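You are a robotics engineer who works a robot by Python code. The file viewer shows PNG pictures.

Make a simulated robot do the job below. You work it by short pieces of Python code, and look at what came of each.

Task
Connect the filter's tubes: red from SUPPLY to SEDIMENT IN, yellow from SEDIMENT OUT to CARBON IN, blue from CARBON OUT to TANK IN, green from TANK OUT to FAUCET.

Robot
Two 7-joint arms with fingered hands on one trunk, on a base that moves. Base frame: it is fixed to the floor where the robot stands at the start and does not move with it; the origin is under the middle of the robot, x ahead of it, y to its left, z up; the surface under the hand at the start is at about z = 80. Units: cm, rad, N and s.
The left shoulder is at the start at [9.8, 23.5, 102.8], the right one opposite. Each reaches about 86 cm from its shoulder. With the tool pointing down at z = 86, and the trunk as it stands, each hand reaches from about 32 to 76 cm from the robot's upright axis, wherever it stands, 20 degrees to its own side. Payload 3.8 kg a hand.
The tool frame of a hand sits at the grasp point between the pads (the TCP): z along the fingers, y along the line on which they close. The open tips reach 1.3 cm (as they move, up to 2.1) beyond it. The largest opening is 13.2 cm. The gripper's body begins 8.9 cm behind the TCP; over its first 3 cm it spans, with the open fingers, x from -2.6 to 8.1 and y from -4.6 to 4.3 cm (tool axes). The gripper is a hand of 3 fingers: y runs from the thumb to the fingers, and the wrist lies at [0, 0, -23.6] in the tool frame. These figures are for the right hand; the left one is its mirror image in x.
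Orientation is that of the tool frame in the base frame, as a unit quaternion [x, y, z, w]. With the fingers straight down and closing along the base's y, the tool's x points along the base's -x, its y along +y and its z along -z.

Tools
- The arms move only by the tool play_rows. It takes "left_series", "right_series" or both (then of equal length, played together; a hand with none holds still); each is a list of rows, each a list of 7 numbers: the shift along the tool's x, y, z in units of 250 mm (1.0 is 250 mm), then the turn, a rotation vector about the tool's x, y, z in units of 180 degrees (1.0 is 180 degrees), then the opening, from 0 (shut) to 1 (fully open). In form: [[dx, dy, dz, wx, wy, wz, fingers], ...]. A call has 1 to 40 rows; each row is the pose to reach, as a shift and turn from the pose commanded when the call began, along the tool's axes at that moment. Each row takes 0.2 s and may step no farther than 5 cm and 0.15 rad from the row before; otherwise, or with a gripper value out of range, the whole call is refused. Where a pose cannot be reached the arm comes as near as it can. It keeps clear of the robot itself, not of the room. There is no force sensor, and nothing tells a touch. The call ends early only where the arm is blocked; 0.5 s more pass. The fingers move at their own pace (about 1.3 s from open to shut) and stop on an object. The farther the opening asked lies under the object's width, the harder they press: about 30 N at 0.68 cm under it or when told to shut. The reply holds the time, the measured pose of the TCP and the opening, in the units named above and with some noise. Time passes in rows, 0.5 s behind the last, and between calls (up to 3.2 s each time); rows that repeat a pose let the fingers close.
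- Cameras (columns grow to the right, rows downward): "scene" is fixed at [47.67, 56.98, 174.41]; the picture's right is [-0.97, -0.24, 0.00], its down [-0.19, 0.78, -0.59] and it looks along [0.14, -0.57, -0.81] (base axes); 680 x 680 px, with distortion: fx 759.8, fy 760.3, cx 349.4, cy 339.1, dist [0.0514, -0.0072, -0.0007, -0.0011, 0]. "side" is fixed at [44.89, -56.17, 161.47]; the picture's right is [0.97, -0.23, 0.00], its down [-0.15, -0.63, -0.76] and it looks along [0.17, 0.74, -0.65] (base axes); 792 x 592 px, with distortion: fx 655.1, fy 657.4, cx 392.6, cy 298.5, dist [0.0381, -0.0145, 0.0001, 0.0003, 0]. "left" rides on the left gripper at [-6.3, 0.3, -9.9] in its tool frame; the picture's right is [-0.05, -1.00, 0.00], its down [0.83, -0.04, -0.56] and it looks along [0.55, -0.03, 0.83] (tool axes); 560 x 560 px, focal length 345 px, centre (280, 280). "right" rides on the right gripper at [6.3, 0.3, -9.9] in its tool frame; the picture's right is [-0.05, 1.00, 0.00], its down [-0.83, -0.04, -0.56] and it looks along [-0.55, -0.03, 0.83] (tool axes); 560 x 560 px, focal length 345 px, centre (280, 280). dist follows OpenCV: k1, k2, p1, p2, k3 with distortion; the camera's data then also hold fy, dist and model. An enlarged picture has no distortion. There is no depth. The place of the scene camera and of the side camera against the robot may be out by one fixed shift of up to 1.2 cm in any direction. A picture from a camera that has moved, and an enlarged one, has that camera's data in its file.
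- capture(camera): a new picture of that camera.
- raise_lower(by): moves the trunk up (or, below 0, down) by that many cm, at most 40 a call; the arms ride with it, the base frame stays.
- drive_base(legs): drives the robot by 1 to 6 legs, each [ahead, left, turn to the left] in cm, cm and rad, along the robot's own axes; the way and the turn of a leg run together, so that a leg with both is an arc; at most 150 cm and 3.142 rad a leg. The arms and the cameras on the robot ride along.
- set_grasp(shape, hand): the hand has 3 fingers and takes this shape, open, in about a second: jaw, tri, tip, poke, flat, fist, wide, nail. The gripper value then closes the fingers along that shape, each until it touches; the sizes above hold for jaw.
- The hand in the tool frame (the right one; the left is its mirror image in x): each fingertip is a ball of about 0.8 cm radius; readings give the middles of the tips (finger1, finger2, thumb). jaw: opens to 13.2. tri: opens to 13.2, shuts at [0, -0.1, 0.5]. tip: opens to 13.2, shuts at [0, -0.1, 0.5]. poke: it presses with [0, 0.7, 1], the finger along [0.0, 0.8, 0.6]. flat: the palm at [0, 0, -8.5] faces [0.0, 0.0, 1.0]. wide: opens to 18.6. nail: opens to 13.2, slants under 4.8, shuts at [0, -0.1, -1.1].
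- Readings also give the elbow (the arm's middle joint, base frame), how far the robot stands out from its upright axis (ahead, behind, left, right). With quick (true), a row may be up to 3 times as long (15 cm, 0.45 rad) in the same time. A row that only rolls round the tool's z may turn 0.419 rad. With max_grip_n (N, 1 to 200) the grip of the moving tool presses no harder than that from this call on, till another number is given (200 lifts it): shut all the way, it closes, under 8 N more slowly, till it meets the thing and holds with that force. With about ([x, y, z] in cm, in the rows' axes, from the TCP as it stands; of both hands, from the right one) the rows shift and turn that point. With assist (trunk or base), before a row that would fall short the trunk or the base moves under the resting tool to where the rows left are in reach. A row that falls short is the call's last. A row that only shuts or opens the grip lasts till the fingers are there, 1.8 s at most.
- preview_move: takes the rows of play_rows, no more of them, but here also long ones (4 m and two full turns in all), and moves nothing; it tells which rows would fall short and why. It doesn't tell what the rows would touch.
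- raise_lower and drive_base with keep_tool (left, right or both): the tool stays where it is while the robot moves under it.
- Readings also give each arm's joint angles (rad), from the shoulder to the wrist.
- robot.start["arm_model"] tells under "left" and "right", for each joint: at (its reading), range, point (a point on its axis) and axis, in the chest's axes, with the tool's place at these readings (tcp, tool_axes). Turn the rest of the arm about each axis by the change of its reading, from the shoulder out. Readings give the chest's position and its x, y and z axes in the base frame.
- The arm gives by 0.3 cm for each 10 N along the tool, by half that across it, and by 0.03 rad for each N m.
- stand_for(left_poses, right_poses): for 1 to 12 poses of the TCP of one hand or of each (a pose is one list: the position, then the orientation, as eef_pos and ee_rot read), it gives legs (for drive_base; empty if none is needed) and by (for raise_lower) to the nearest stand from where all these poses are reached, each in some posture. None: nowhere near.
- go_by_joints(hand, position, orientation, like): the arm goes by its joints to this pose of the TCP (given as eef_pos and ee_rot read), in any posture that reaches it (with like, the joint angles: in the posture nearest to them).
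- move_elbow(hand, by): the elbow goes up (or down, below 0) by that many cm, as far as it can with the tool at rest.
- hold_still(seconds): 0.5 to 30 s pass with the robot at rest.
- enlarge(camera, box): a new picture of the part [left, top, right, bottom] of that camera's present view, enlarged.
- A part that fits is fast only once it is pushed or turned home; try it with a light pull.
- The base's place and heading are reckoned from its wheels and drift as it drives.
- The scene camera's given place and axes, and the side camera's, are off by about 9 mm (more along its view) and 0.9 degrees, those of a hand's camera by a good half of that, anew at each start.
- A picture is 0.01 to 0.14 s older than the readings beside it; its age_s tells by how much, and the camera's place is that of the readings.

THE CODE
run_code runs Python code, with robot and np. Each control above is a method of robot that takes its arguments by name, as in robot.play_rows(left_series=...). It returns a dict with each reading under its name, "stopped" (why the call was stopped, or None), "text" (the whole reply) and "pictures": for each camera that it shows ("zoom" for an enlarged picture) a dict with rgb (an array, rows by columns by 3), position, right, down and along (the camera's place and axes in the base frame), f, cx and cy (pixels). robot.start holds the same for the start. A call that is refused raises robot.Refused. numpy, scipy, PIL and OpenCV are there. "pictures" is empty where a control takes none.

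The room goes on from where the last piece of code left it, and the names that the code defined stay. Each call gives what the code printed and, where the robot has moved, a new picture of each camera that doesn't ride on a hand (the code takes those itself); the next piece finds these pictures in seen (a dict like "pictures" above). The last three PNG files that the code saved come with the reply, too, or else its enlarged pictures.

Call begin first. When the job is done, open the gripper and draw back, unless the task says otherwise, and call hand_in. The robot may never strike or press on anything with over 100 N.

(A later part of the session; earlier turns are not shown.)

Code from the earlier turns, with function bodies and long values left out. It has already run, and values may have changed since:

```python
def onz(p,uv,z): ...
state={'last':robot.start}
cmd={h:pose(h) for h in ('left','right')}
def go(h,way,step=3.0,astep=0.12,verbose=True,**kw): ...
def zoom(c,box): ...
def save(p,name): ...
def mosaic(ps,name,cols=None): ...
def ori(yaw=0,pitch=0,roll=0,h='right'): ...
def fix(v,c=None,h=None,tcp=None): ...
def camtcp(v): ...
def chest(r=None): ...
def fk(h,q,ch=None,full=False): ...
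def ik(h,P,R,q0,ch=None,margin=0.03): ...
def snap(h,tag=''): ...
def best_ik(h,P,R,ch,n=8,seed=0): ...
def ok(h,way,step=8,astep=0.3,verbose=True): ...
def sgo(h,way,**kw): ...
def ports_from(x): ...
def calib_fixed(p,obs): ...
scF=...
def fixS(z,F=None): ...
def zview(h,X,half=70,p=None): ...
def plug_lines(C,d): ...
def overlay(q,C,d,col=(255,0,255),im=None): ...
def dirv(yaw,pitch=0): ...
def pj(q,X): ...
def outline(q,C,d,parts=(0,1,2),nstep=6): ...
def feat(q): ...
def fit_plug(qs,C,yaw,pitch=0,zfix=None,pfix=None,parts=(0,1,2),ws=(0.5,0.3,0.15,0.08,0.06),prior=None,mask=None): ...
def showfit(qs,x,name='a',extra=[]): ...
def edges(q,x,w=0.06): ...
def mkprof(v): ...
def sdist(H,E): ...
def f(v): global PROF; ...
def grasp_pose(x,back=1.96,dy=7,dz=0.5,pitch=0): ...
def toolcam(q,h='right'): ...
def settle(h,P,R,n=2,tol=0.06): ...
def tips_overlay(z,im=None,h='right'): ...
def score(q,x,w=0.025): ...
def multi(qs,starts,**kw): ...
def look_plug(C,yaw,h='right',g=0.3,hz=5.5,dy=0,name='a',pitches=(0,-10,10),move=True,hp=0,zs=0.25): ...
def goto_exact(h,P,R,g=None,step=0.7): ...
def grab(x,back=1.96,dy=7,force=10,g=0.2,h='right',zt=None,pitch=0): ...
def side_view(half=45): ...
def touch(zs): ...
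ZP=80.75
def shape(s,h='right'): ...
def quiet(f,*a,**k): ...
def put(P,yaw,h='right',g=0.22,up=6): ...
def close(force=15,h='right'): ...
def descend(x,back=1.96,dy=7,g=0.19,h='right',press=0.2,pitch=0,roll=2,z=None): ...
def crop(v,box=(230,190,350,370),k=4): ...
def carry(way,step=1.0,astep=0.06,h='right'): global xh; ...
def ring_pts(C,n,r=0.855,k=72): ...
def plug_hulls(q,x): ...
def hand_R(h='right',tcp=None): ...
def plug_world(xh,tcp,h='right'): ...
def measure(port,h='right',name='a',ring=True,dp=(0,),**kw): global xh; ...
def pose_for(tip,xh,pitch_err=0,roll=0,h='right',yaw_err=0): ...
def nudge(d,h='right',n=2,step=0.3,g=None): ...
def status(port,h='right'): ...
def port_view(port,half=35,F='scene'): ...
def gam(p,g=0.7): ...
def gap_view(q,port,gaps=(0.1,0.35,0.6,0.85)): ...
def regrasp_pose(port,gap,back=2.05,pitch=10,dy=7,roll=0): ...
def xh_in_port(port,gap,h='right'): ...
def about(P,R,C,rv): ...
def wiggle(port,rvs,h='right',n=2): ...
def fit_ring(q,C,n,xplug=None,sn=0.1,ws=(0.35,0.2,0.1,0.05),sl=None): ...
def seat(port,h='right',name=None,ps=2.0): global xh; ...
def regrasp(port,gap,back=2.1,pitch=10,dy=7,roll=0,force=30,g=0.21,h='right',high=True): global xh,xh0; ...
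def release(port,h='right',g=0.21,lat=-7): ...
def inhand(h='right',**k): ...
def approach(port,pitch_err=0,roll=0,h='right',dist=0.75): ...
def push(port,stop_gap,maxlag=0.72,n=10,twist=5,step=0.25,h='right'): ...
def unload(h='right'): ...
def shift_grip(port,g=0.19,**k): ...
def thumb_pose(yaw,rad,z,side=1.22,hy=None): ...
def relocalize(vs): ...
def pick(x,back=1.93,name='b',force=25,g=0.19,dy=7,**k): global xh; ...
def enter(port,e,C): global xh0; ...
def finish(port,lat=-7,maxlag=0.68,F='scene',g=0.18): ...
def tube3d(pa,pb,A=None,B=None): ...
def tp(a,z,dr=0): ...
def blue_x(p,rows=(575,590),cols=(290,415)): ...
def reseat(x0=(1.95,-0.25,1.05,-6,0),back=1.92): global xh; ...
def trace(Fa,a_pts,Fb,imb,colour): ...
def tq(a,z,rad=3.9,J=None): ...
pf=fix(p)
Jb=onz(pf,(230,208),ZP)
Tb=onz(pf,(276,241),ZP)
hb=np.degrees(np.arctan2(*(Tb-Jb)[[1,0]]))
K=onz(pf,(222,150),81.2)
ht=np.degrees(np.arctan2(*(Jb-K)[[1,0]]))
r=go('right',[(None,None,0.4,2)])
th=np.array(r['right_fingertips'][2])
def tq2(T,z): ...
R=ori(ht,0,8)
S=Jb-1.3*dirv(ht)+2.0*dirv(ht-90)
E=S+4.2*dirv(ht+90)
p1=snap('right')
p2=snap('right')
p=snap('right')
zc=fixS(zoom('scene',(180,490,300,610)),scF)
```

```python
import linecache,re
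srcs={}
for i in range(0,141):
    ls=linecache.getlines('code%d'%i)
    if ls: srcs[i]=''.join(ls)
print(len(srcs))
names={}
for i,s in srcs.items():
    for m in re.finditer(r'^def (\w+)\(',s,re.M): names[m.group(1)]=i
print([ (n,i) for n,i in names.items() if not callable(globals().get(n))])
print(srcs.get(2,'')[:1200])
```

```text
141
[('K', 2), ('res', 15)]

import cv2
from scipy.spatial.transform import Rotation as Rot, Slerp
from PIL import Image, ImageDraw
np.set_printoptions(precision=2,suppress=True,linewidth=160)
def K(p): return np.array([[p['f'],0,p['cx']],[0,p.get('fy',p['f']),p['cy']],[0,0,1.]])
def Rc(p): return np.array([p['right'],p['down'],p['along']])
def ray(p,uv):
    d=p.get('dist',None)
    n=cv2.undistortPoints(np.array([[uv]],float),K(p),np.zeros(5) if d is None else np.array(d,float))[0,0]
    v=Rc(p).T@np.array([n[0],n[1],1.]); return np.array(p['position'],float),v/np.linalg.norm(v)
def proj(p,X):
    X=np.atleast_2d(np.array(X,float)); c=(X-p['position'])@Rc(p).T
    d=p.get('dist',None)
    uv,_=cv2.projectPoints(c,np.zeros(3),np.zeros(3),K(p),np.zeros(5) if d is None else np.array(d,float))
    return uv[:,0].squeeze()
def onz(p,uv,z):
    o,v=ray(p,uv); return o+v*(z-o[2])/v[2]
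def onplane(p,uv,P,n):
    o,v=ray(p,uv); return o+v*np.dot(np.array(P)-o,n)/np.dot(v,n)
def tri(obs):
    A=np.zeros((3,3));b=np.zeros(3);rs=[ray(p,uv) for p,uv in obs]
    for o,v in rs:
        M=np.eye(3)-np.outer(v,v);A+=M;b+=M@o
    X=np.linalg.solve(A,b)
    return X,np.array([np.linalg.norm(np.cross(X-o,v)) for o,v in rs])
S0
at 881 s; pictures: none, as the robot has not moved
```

```python
def K(p): return np.array([[p['f'],0,p['cx']],[0,p.get('fy',p['f']),p['cy']],[0,0,1.]])
import types,builtins
def gl(code):
    import dis
    s={i.argval for i in dis.get_instructions(code) if i.opname=='LOAD_GLOBAL'}
    for c in code.co_consts:
        if isinstance(c,types.CodeType): s|=gl(c)
    return s
used=set()
for n in names:
    f=globals().get(n)
    if isinstance(f,types.FunctionType): used|=gl(f.__code__)
print(sorted(u for u in used if not hasattr(builtins,u) and not callable(globals().get(u))))
pf=fix(p); Jb=onz(pf,(177,176),ZP); Tb=onz(pf,(197,236),ZP); hb=np.degrees(np.arctan2(*(Tb-Jb)[[1,0]])); Kb=onz(pf,(185,100),81.3); ht=np.degrees(np.arctan2(*(Jb-Kb)[[1,0]])); print(Jb,Tb,hb,Kb,ht)
Sb=Jb-3.3*dirv(ht); Sb[2]=80.15
sgo('right',[(Sb+[0,0,5],ori(ht+3),0.22,2),(Sb,ori(ht+3),0.22,2)],step=1.2)
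p1=snap('right')
Eb=Sb+np.array([-6.3,2.6,0])
sgo('right',[(Eb,ori(ht+15),0.22,2)],step=0.5)
p=snap('right'); mosaic([p1,p],'a')
```

```text
['AM', 'Bp', 'Bt', 'CAL', 'Image', 'J', 'Jb', 'LAT', 'M0', 'NRM', 'PORT', 'PROF', 'R', 'RD', 'Rs', 'SHAPE', 'UP', 'YAW', 'ZP', 'ZT', 'a0', 'cmd', 'contextlib', 'cv2', 'grip', 'io', 'np', 'off', 'order', 'rad', 'robot', 'scF', 'sdF', 'spot', 'state', 'th', 'views', 'xh', 'xh0']
[69.73 22.49 80.75] [70.   26.8  80.75] 86.49414742977329 [67.47 18.49 81.3 ] 60.43120780559955
right at [68.07 19.57 80.14] err [-0.03 -0.05 -0.01] 0.005 gap 2.84 t 884.6
right at [61.8  22.18 80.23] err [-0.   -0.04  0.08] 0.004 gap 2.84 t 887.7
at 888 s; pictures: scene, side, a.png
```

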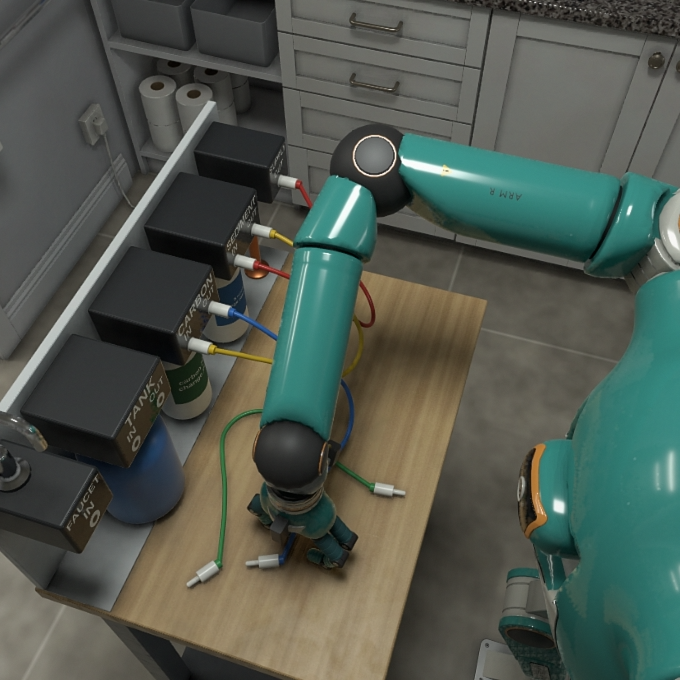

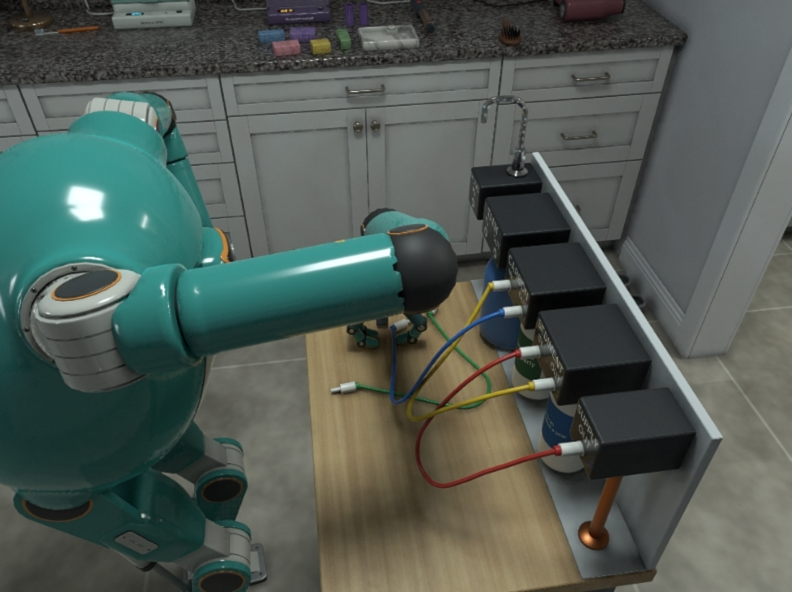

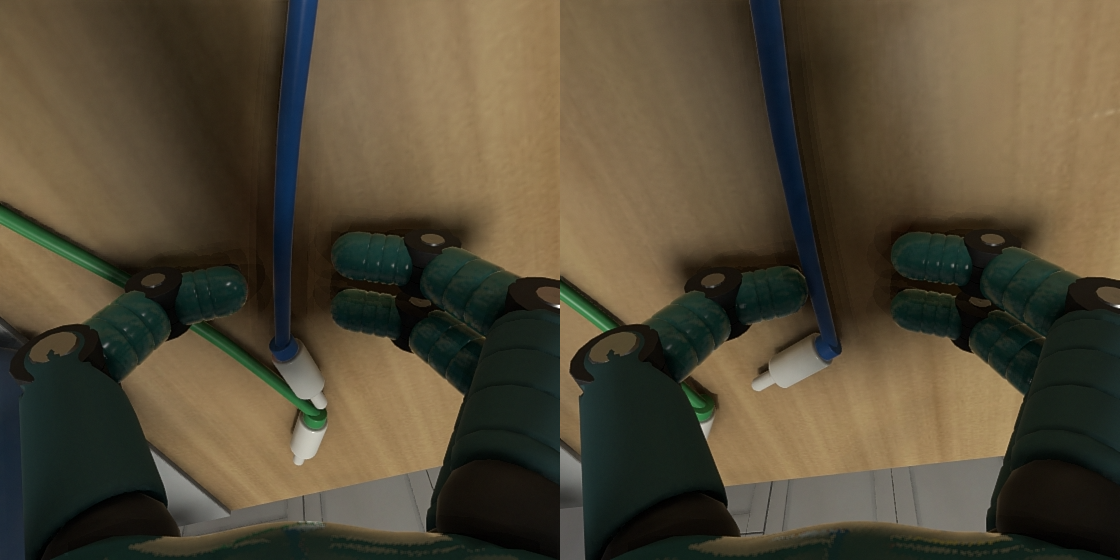

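```python
pf=fix(p); Jb=onz(pf,(268,348),ZP); Tb=onz(pf,(195,387),ZP); hb=np.degrees(np.arctan2(*(Tb-Jb)[[1,0]])); print(Jb,Tb,hb)
x=look_plug(Jb+2.85*dirv(hb),hb,move=False,pitches=(0,),name='b')
P0,y0=cmd['right'][0].copy(),ht+15
P1=np.array(x[:3])-1.85*dirv(x[3]); P1[2]=80.0; y1=x[3]+7
def thumb_at(P,y,g): return P+(0.8+6.6*g)*dirv(y-90)
T0=thumb_at(P0,y0,0.22); T1=thumb_at(P1,y1,0.2); way=[]
for s,g in ((0.15,0.3),(0.4,0.32),(0.7,0.3),(0.9,0.25),(1,0.2)):
    y=y0+(y1-y0)*s; way.append((T0+(T1-T0)*s**1.5-(0.8+6.6*g)*dirv(y-90),ori(y),g))
print(T0,T1)
sgo('right',way,step=0.7,astep=0.1)
xh=inhand(name='a',x0=(1.85,-0.25,0.7,-7,0),dp=(0,),zs=0.1)
```

```text
[63.55 25.22 80.75] [67.5  26.57 80.75] 18.752240432749527
0.445 [65.99 25.98 80.74 19.8  -0.23]
0.445 [65.99 25.98 80.74 19.78 -0.22]
0.445 [65.99 25.97 80.74 19.79 -0.23]
[63.98 21.65 80.15] [65.21 23.46 80.  ]
right at [64.08 25.36 80.  ] err [-0.17  0.01  0.  ] 0.005 gap 2.84 t 890.6
0.111 [ 1.63 -0.34  1.17 -7.91  3.4 ]
at 891 s; pictures: scene, side, b.png, a.png
```

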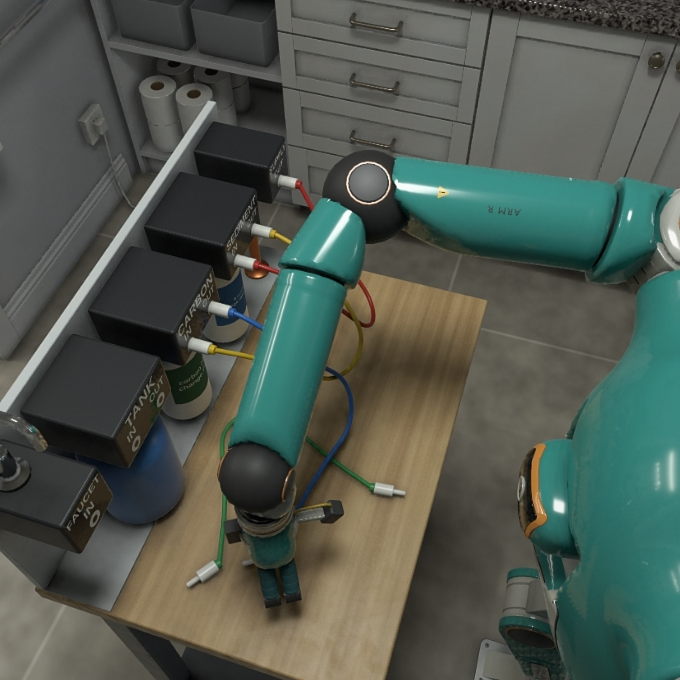

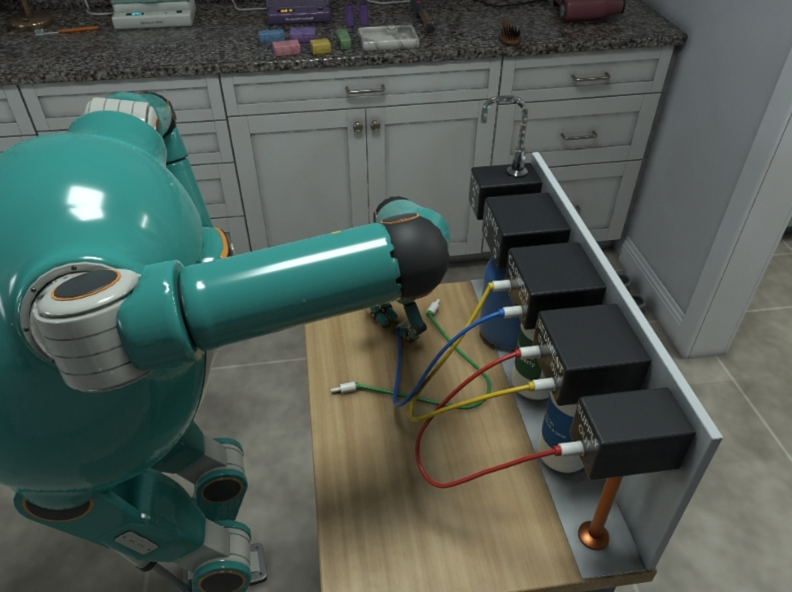

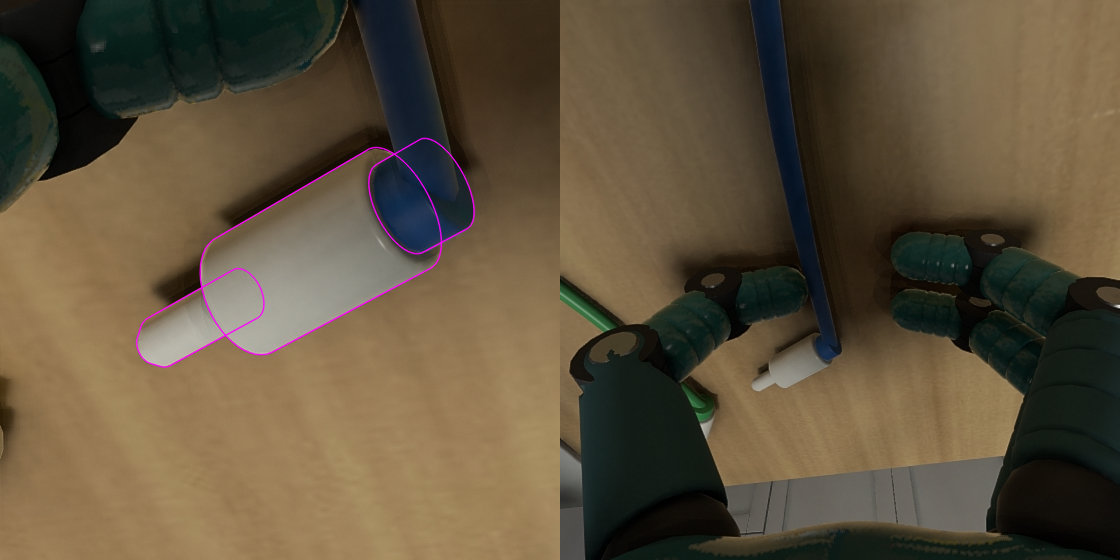

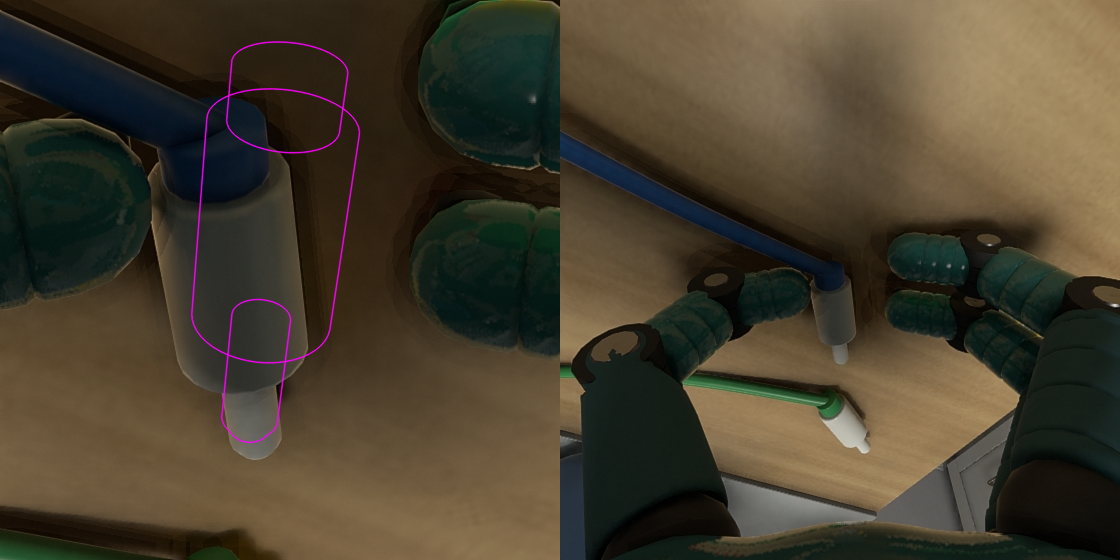

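```python
p=snap('right'); pf=fix(p); Jb=onz(pf,(270,268),ZP); Tb=onz(pf,(281,360),ZP); hb=np.degrees(np.arctan2(*(Tb-Jb)[[1,0]])); print(Jb,Tb,hb)
x=look_plug(Tb-1.5*dirv(hb),hb,move=False,pitches=(0,),name='c')
e=cmd['right'][0]-p['tcp'][0]
P1=np.array(x[:3])-1.87*dirv(x[3])+0.08*dirv(x[3]+90); P1[2]=79.9
sgo('right',[(P1+e,ori(x[3]+7),0.2),(P1+e-[0,0,0.5],None,0.2,2)],step=0.5)
xh=inhand(name='a',x0=(1.9,-0.3,1.1,-7,0),dp=(0,))
```

```text
[63.88 24.52 80.75] [67.87 26.71 80.75] 28.707521293233416
0.465 [66.5  25.93 80.76 29.88  0.06]
0.465 [66.5  25.93 80.76 29.88  0.06]
0.465 [66.5  25.93 80.76 29.89  0.05]
right at [65.01 25.09 79.68] err [0.01 0.05 0.26] 0.003 gap 2.71 t 892.3
0.172 [ 1.9  -0.54  1.04 -9.52 -1.39]
at 892 s; pictures: scene, side, c.png, a.png
```

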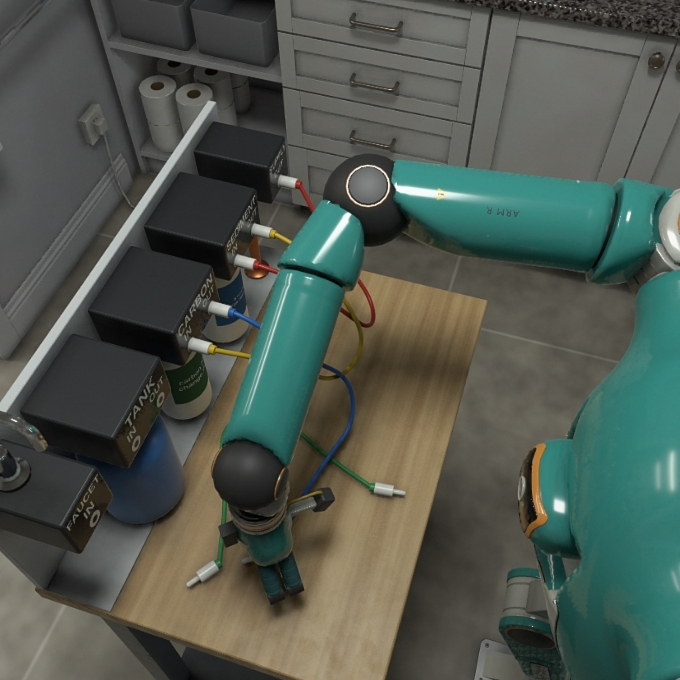

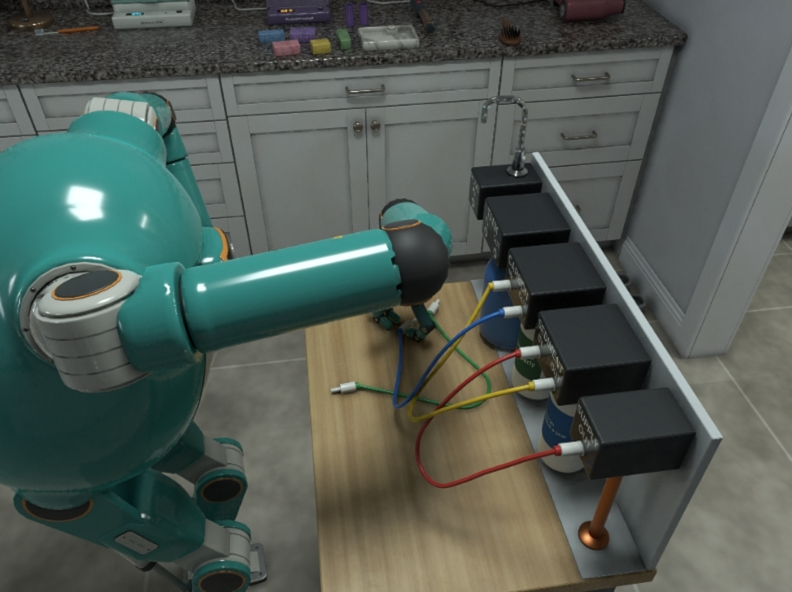

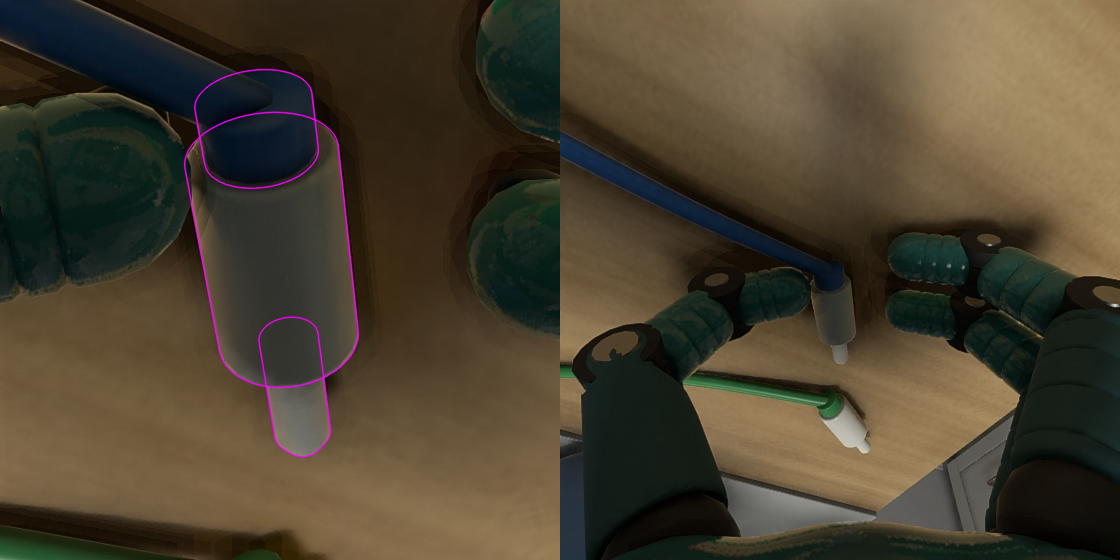

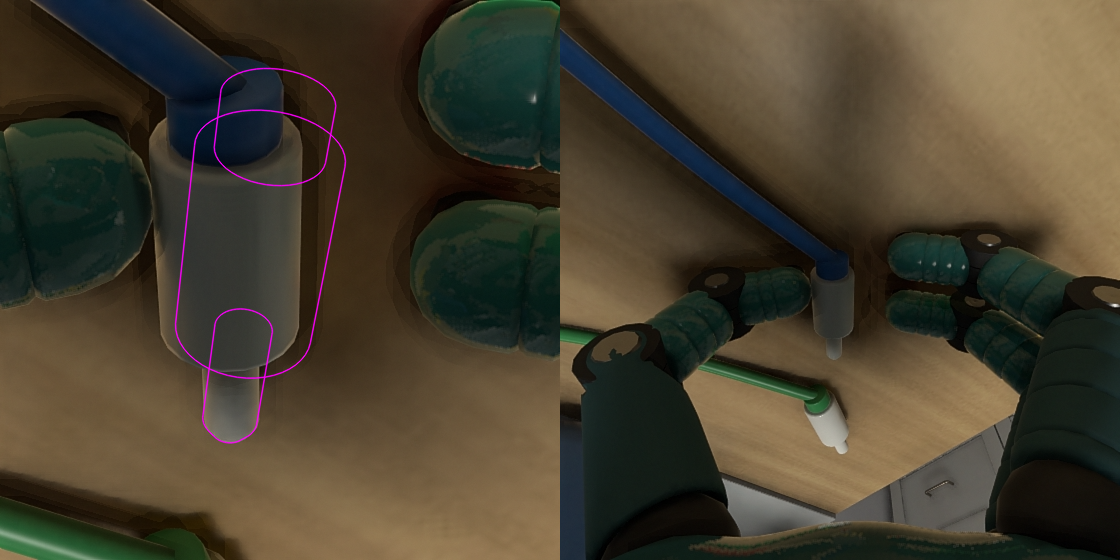

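```python
close(15)
go('right',[(cmd['right'][0]+[0,0,2.4],None,0.0)],step=0.6,verbose=False)
r=go('right',[(None,None,0.0,3)],max_grip_n=25); print(r['right_fingertips'])
xh=inhand(name='b')
```

```text
right at [64.93 25.13 79.46] err [-0.07  0.09  0.04] 0.003 gap 1.29 t 894.1
[[1.17, 1.36, -1.19], [-1.24, 1.28, -1.19], [-0.01, -1.33, -1.42]]
right at [64.97 25.05 81.78] err [-0.03  0.01 -0.04] 0.003 gap 0.97 t 896.0
[[1.19, 1.16, -1.19], [-1.21, 1.33, -1.15], [0.0, -1.09, -1.29]]
0.346 [ 1.93 -0.03  0.82 -2.95 -7.56]
0.346 [ 1.92 -0.03  0.83 -2.95 -7.59]
0.345 [ 1.93 -0.03  0.82 -2.92 -7.48]
at 896 s; pictures: scene, side, b.png
```

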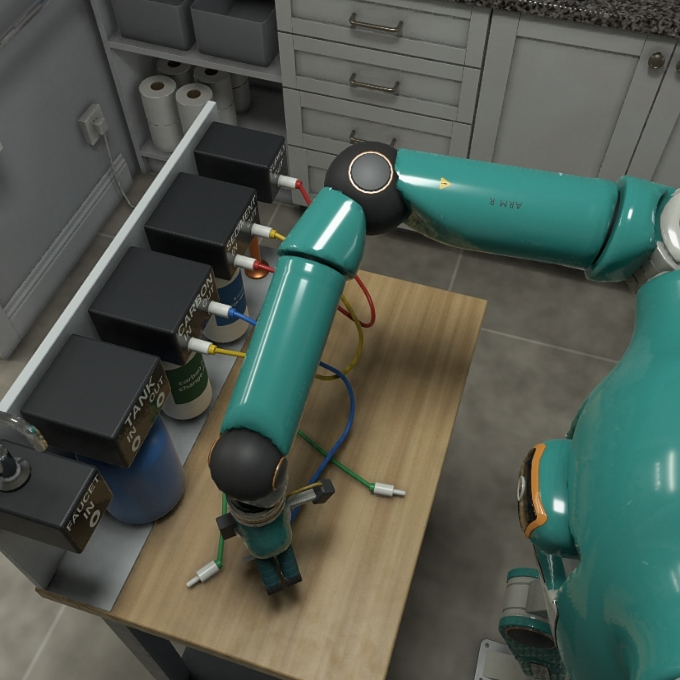

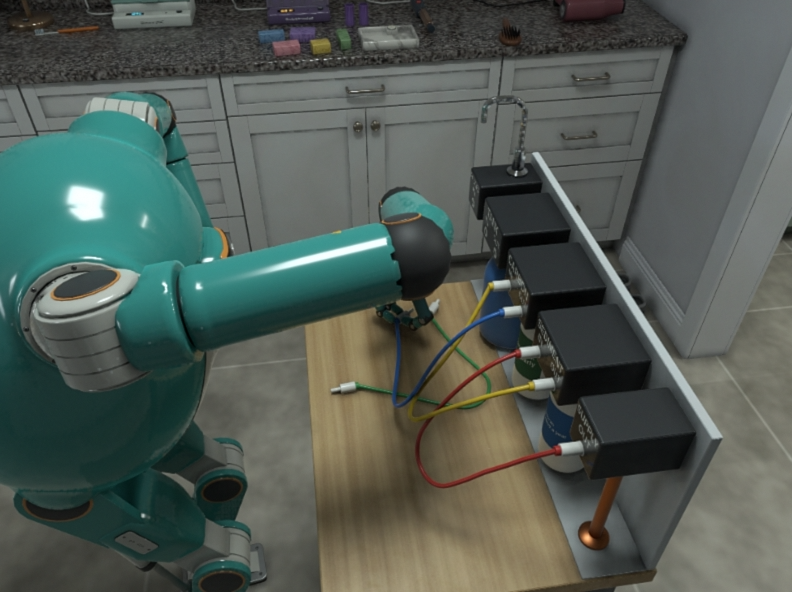

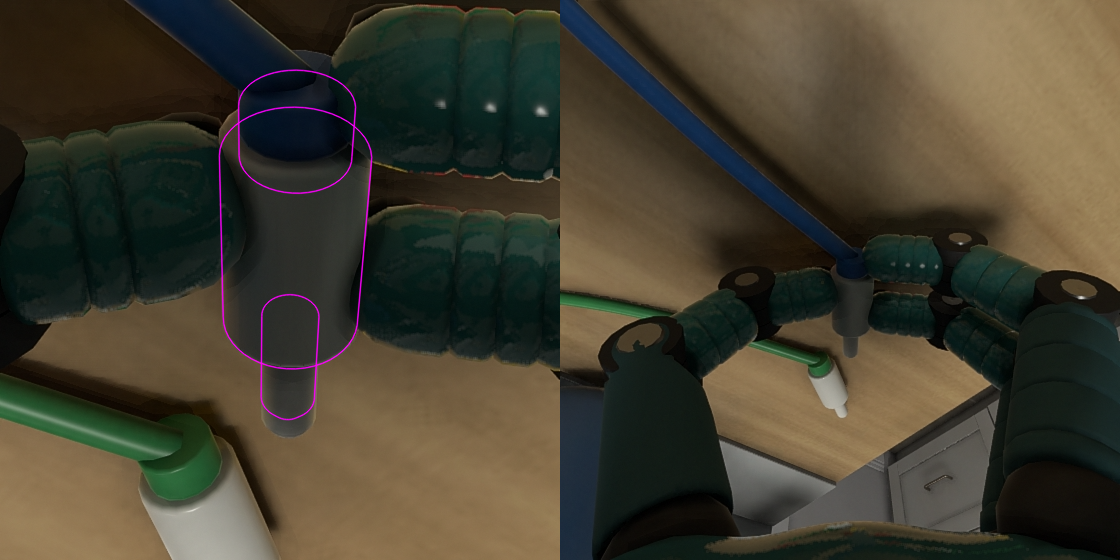

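```python
xh=inhand(name=None,x0=(1.72,-0.04,1.1,-3,1),dp=(0,))
carry([((64,24.5,87),ori(22)),((64.5,24,94),ori(8)),((68.5,24,99.6),ori(0))])
```

```text
0.37 [ 1.72 -0.03  1.11 -3.01  0.14]
[64.  24.5 87. ] plug [ 1.78 -0.04  0.98 -2.7   0.2 ] gap 0.92 [ 1.16 -1.19  1.33 -1.15 -1.09 -1.29]
[64.5 24.  94. ] plug [ 1.74 -0.04  1.04 -2.96 -0.11] gap 0.92 [ 1.16 -1.19  1.33 -1.15 -1.09 -1.29]
[68.5 24.  99.6] plug [ 1.73 -0.04  1.06 -2.78 -0.17] gap 0.92 [ 1.16 -1.19  1.33 -1.15 -1.09 -1.29]
at 901 s; pictures: scene, side, a.png
```

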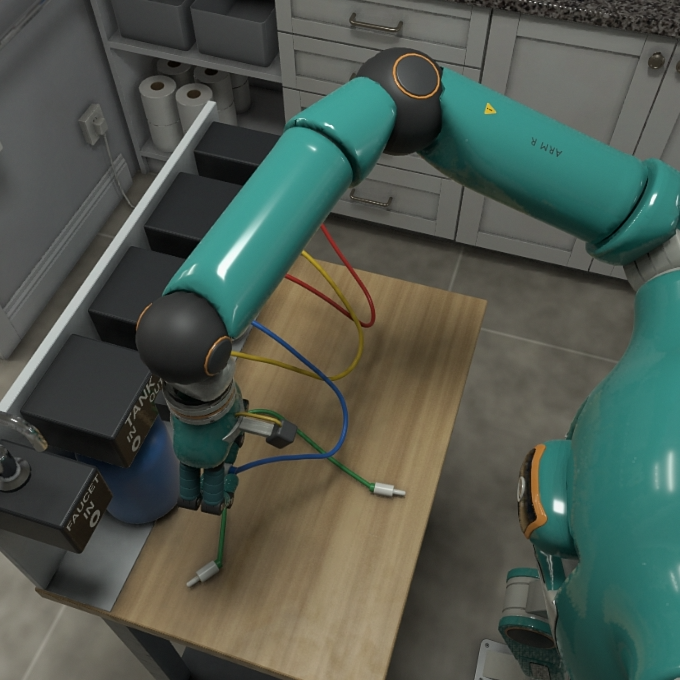

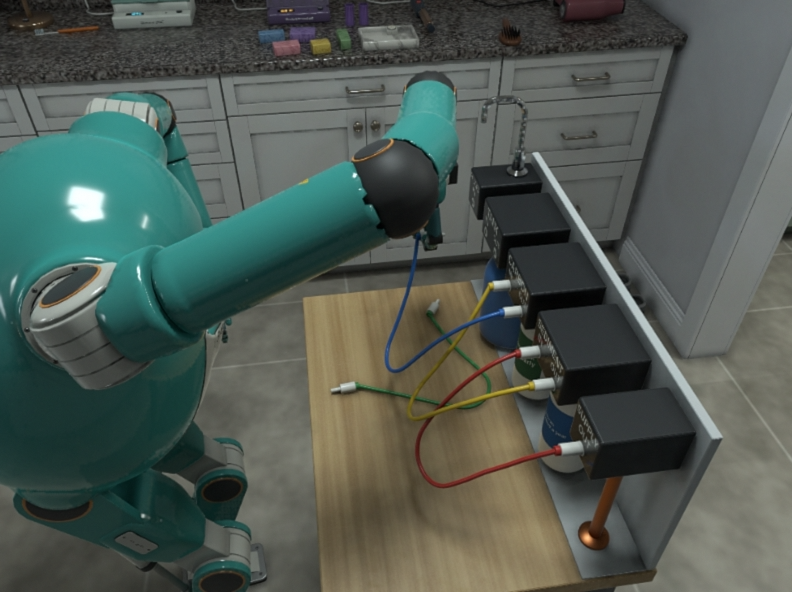

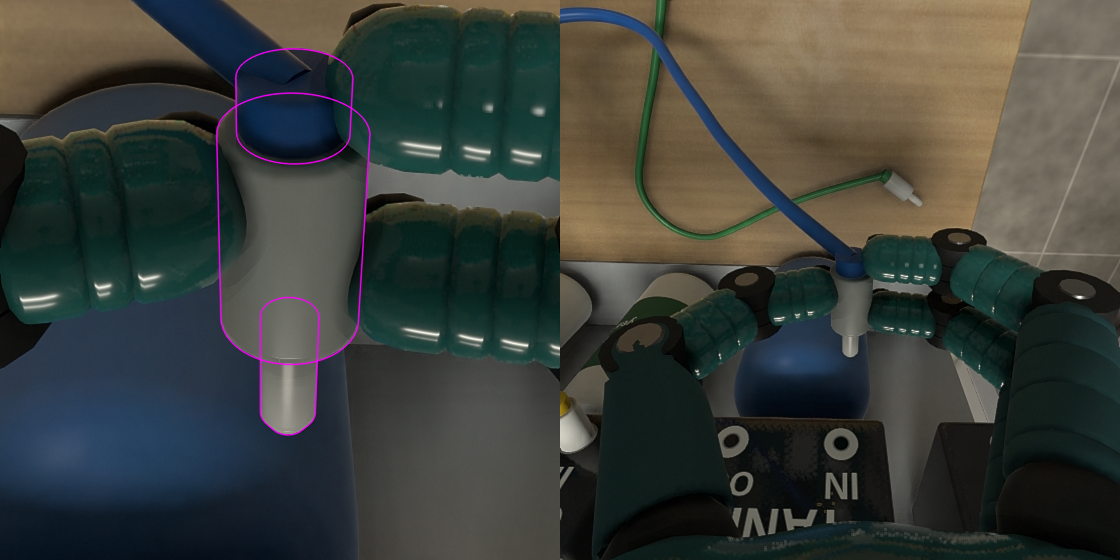

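```python
e,C,xw=approach('TANK_IN',roll=0)
```

```text
in hand [ 1.73 -0.04  1.06 -2.85 -0.18] | axis err yaw 0.1 pitch 0.2 | tip-port (in,left,up) [-0.77  0.05  0.09] | ring-model [ 0.09 -0.03 -0.12] [62, 0.0034818999468643934]
at 904 s; pictures: scene, side, a.png
```

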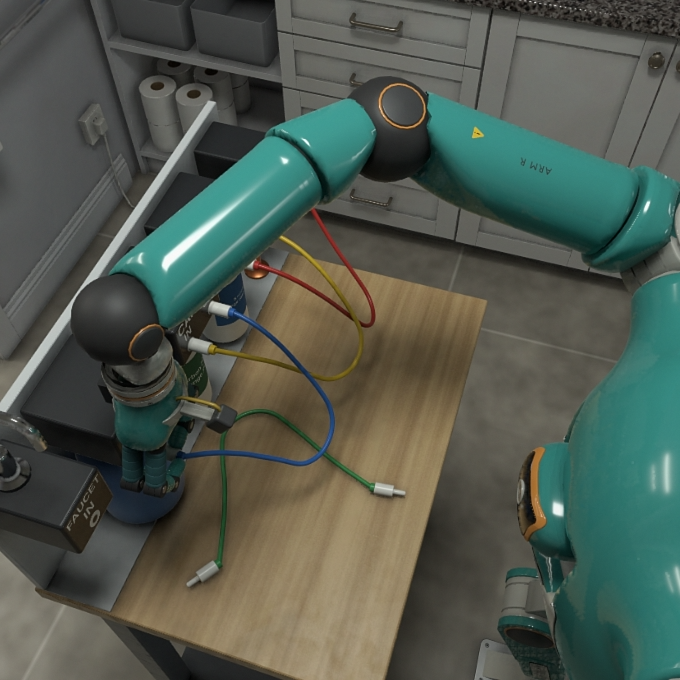

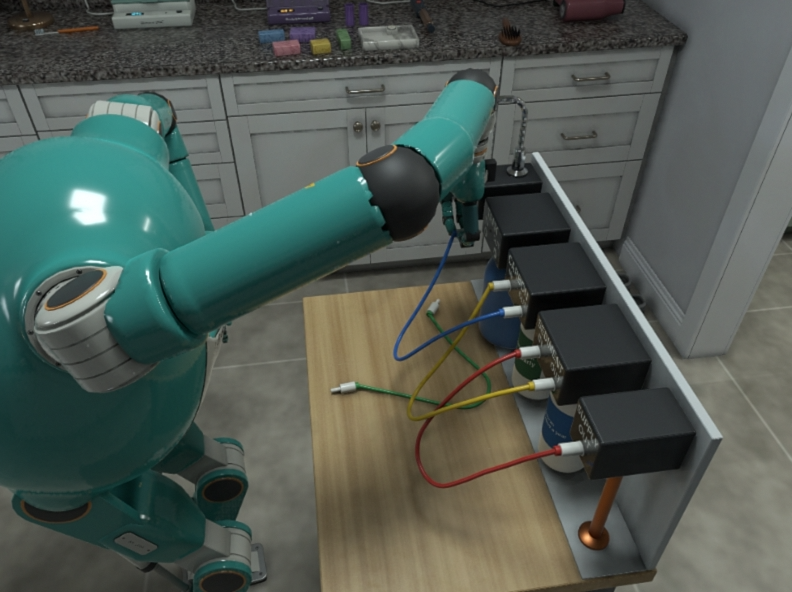

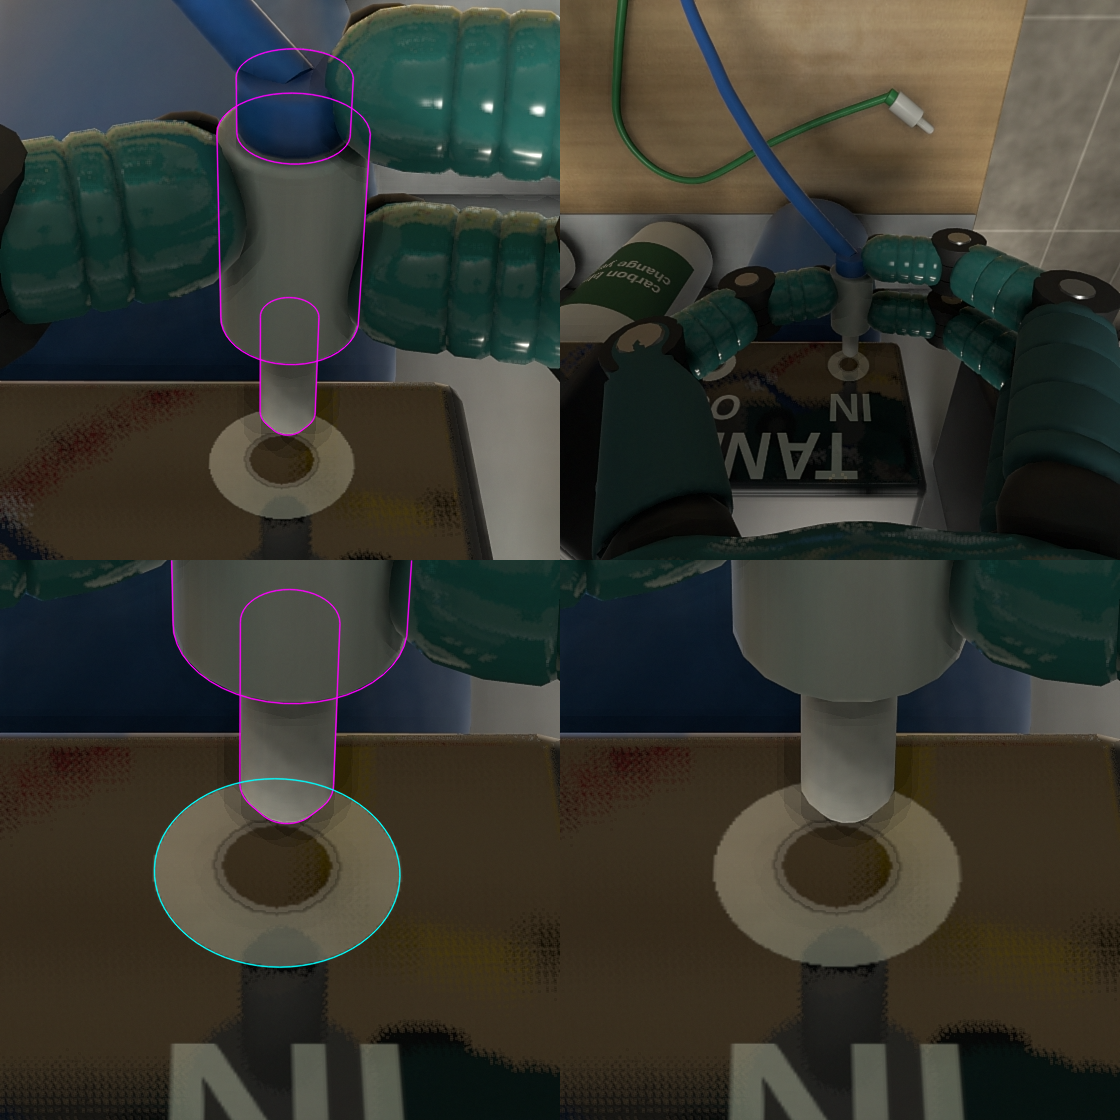

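```python
ims=enter('TANK_IN',e,C)
if abs(state['lag'][0]-state['lag0'][0])<0.3:
    ims+=push('TANK_IN',0.72,maxlag=0.6)
mosaic([ims[1],ims[2],ims[-1]],'a')
```

```text
tip (if no slip) [-0.27 -0.01  0.03] lag [-0.03  0.02  0.01] gap 0.92
tip (if no slip) [ 0.06  0.03 -0.01] lag [-0.12  0.06 -0.03] gap 0.92
hand [ 1.71 -0.06  1.07 -3.37 -0.31] | front-ring [-1.23  0.01 -0.02] GAP 1.24 | ring-model [0.02 0.03 0.09] 58 | lag [-0.09  0.09  0.05] grip 0.92
lag0 [-0.03  0.02 -0.06]
hand [ 1.69 -0.05  1.06 -3.34 -0.39] | front-ring [-1.02  0.   -0.09] GAP 1.10 | ring-model [0.04 0.   0.14] 54 | lag [-0.1   0.05  0.04] grip 0.91
hand [ 1.69 -0.06  1.05 -3.39 -0.61] | front-ring [-0.99  0.01 -0.04] GAP 1.03 | ring-model [0.03 0.03 0.09] 52 | lag [-0.32  0.09  0.04] grip 0.91
hand [ 1.68 -0.05  1.05 -3.3  -0.48] | front-ring [-0.61 -0.   -0.03] GAP 0.64 | ring-model [0.02 0.01 0.02] 37 | lag [-0.2   0.05 -0.02] grip 0.9
at 908 s; pictures: scene, side, a.png
```

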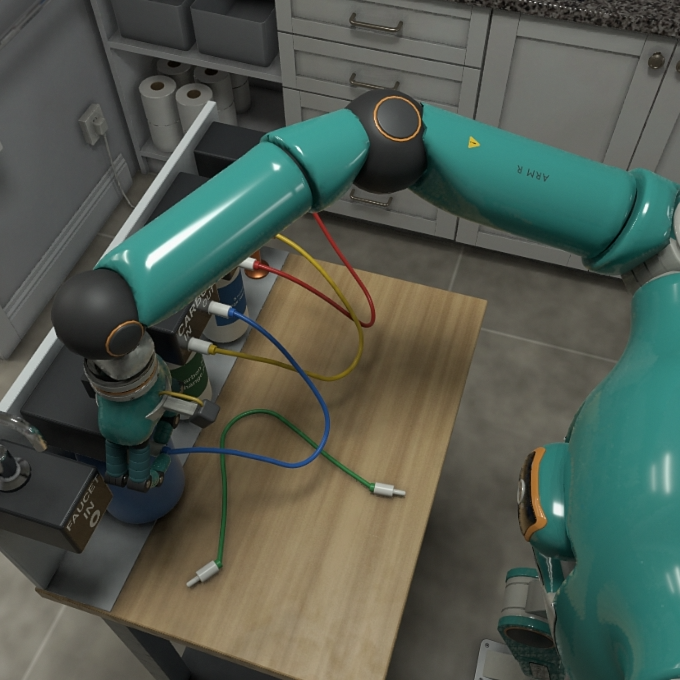

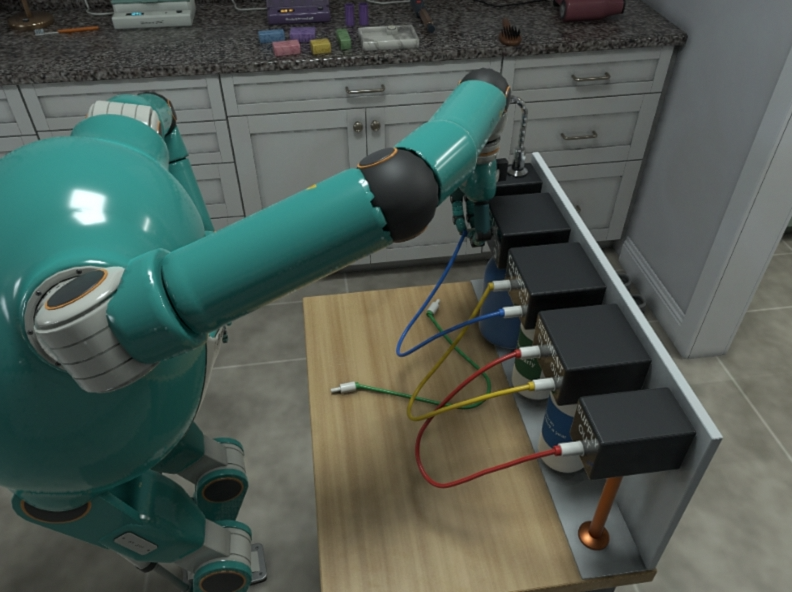

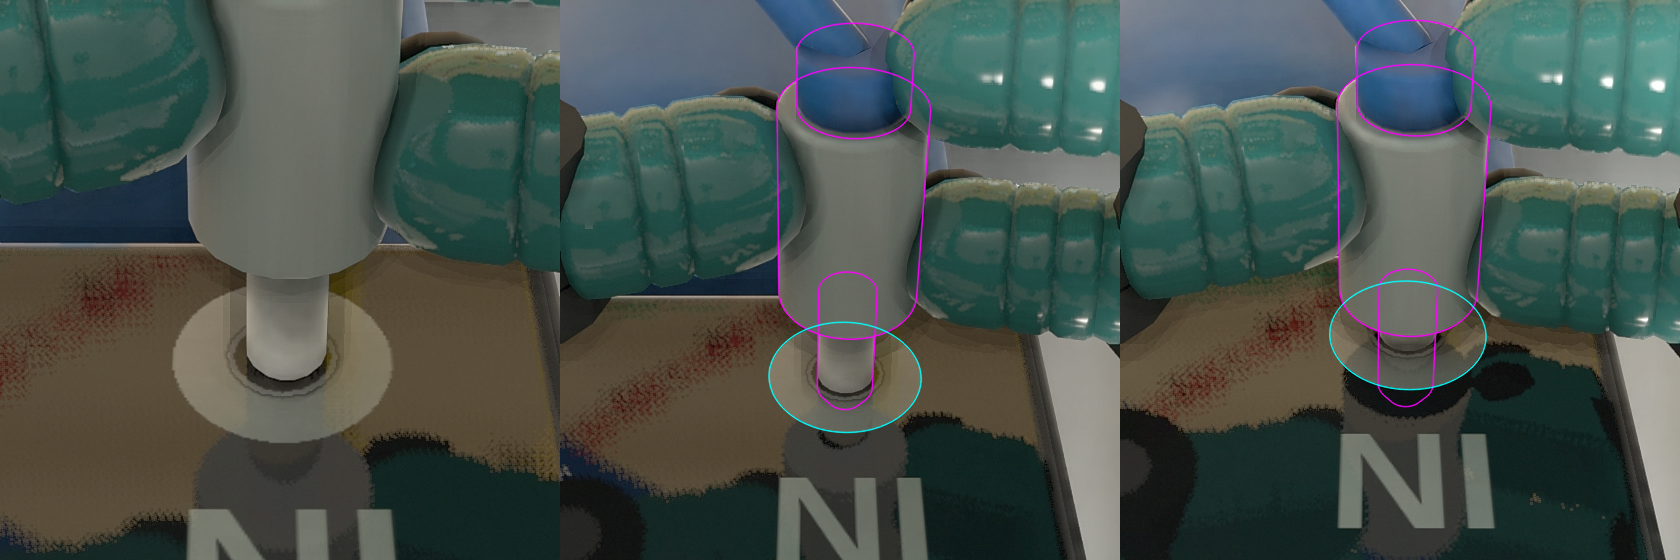

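```python
ims=shift_grip('TANK_IN',back=2.05,pitch=7,roll=0,g=0.18)
ims+=push('TANK_IN',0.03,n=8)
mosaic([ims[0]]+ims[-2:],'a')
```

```text
TANK_IN gap 0.61 yaw 0.4 pitch 0.4 ring-model [0.   0.06 0.07] 40
correct [ 0.1  -0.02  0.14]
right at [75.68 23.39 99.53] err [-0.1   0.01  0.02] 0.006 gap 0.85 t 914.0
[[1.23, 1.04, -1.18], [-1.25, 1.27, -1.13], [-0.1, -1.22, -1.32]]
xh0 [ 2.02 -0.26  0.81 -6.76 -6.74]
hand [ 2.06 -0.25  0.79 -7.38 -7.07] | front-ring [-0.57  0.04 -0.03] GAP 0.60 | ring-model [ 0.01 -0.02  0.02] 38 | lag [-0.08  0.04 -0.04] grip 0.85
hand [ 2.05 -0.26  0.79 -7.6  -7.05] | front-ring [-0.56  0.04 -0.03] GAP 0.59 | ring-model [0.01 0.07 0.04] 37 | lag [-0.31  0.15 -0.01] grip 0.83
hand [ 2.05 -0.27  0.79 -7.71 -6.98] | front-ring [-0.51  0.05 -0.02] GAP 0.53 | ring-model [ 0.   -0.05  0.04] 37 | lag [-0.52  0.03 -0.01] grip 0.83
hand [ 2.03 -0.28  0.8  -8.03 -7.03] | front-ring [-0.35  0.04 -0.01] GAP 0.36 | ring-model [-0.01 -0.1  -0.06] 35 | lag [-0.6  -0.01 -0.1 ] grip 0.83
hand [ 2.03 -0.29  0.79 -8.21 -7.36] | front-ring [-0.11  0.04 -0.  ] GAP 0.12 | ring-model [-0.01 -0.01 -0.02] 35 | lag [-0.53  0.1  -0.05] grip 0.82
hand [ 1.97 -0.27  0.82 -7.58 -6.81] | front-ring [ 0.07  0.03 -0.03] GAP -0.03 | ring-model [ 0.01 -0.04  0.07] 35 | lag [-0.52  0.03  0.  ] grip 0.8
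at 922 s; pictures: scene, side, a.png
```

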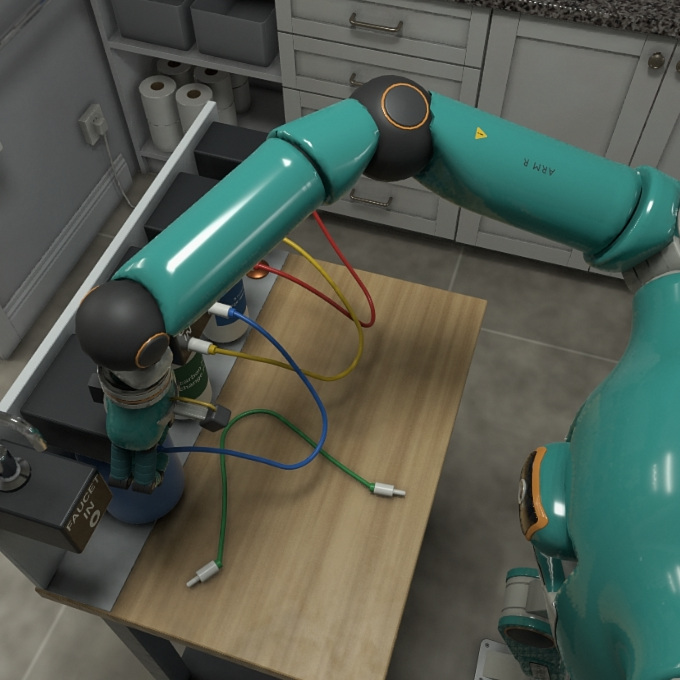

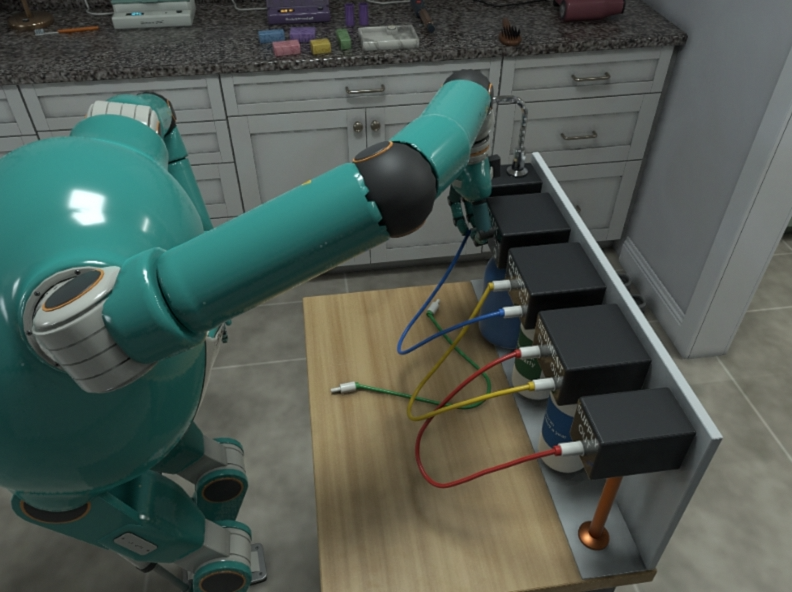

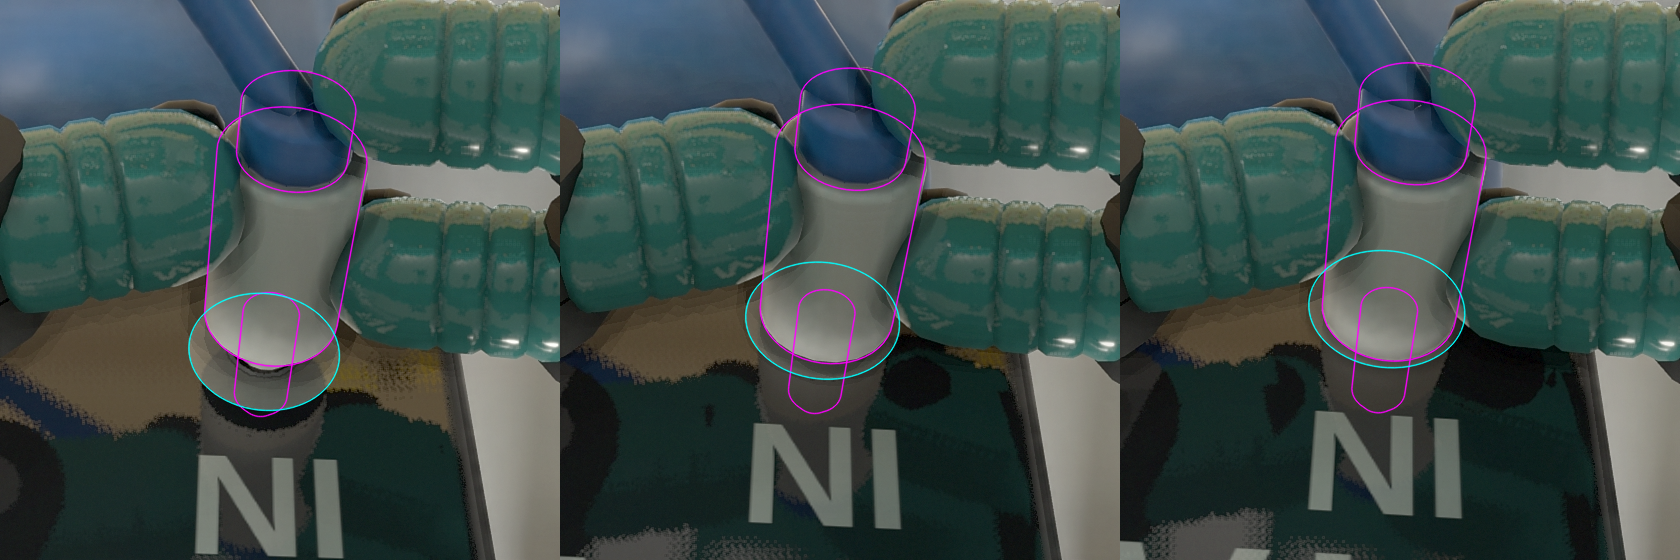

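```python
finish('TANK_IN',lat=-5)
```

```text
hand [ 1.97 -0.28  0.81 -7.45 -6.67] | front-ring [ 0.04  0.03 -0.01] GAP -0.03 | ring-model [ 0.   -0.01 -0.01] 35 | lag [-0.78  0.06 -0.07] grip 0.8
pull:
hand [ 2.01 -0.26  0.81 -7.35 -6.71] | front-ring [0.03 0.02 0.  ] GAP -0.03 | ring-model [-0.   -0.1  -0.02] 34 | lag [ 0.11 -0.05 -0.08] grip 0.77
right at [ 69.87  18.93 108.47] err [ 0.04  0.06 -0.04] 0.007 gap 2.41 t 929.6
TANK_IN gap 0.06 yaw -1.4 pitch -0.4 ring-model [-0.    0.41  0.25] 36
at 930 s; pictures: scene, side, a.png
```

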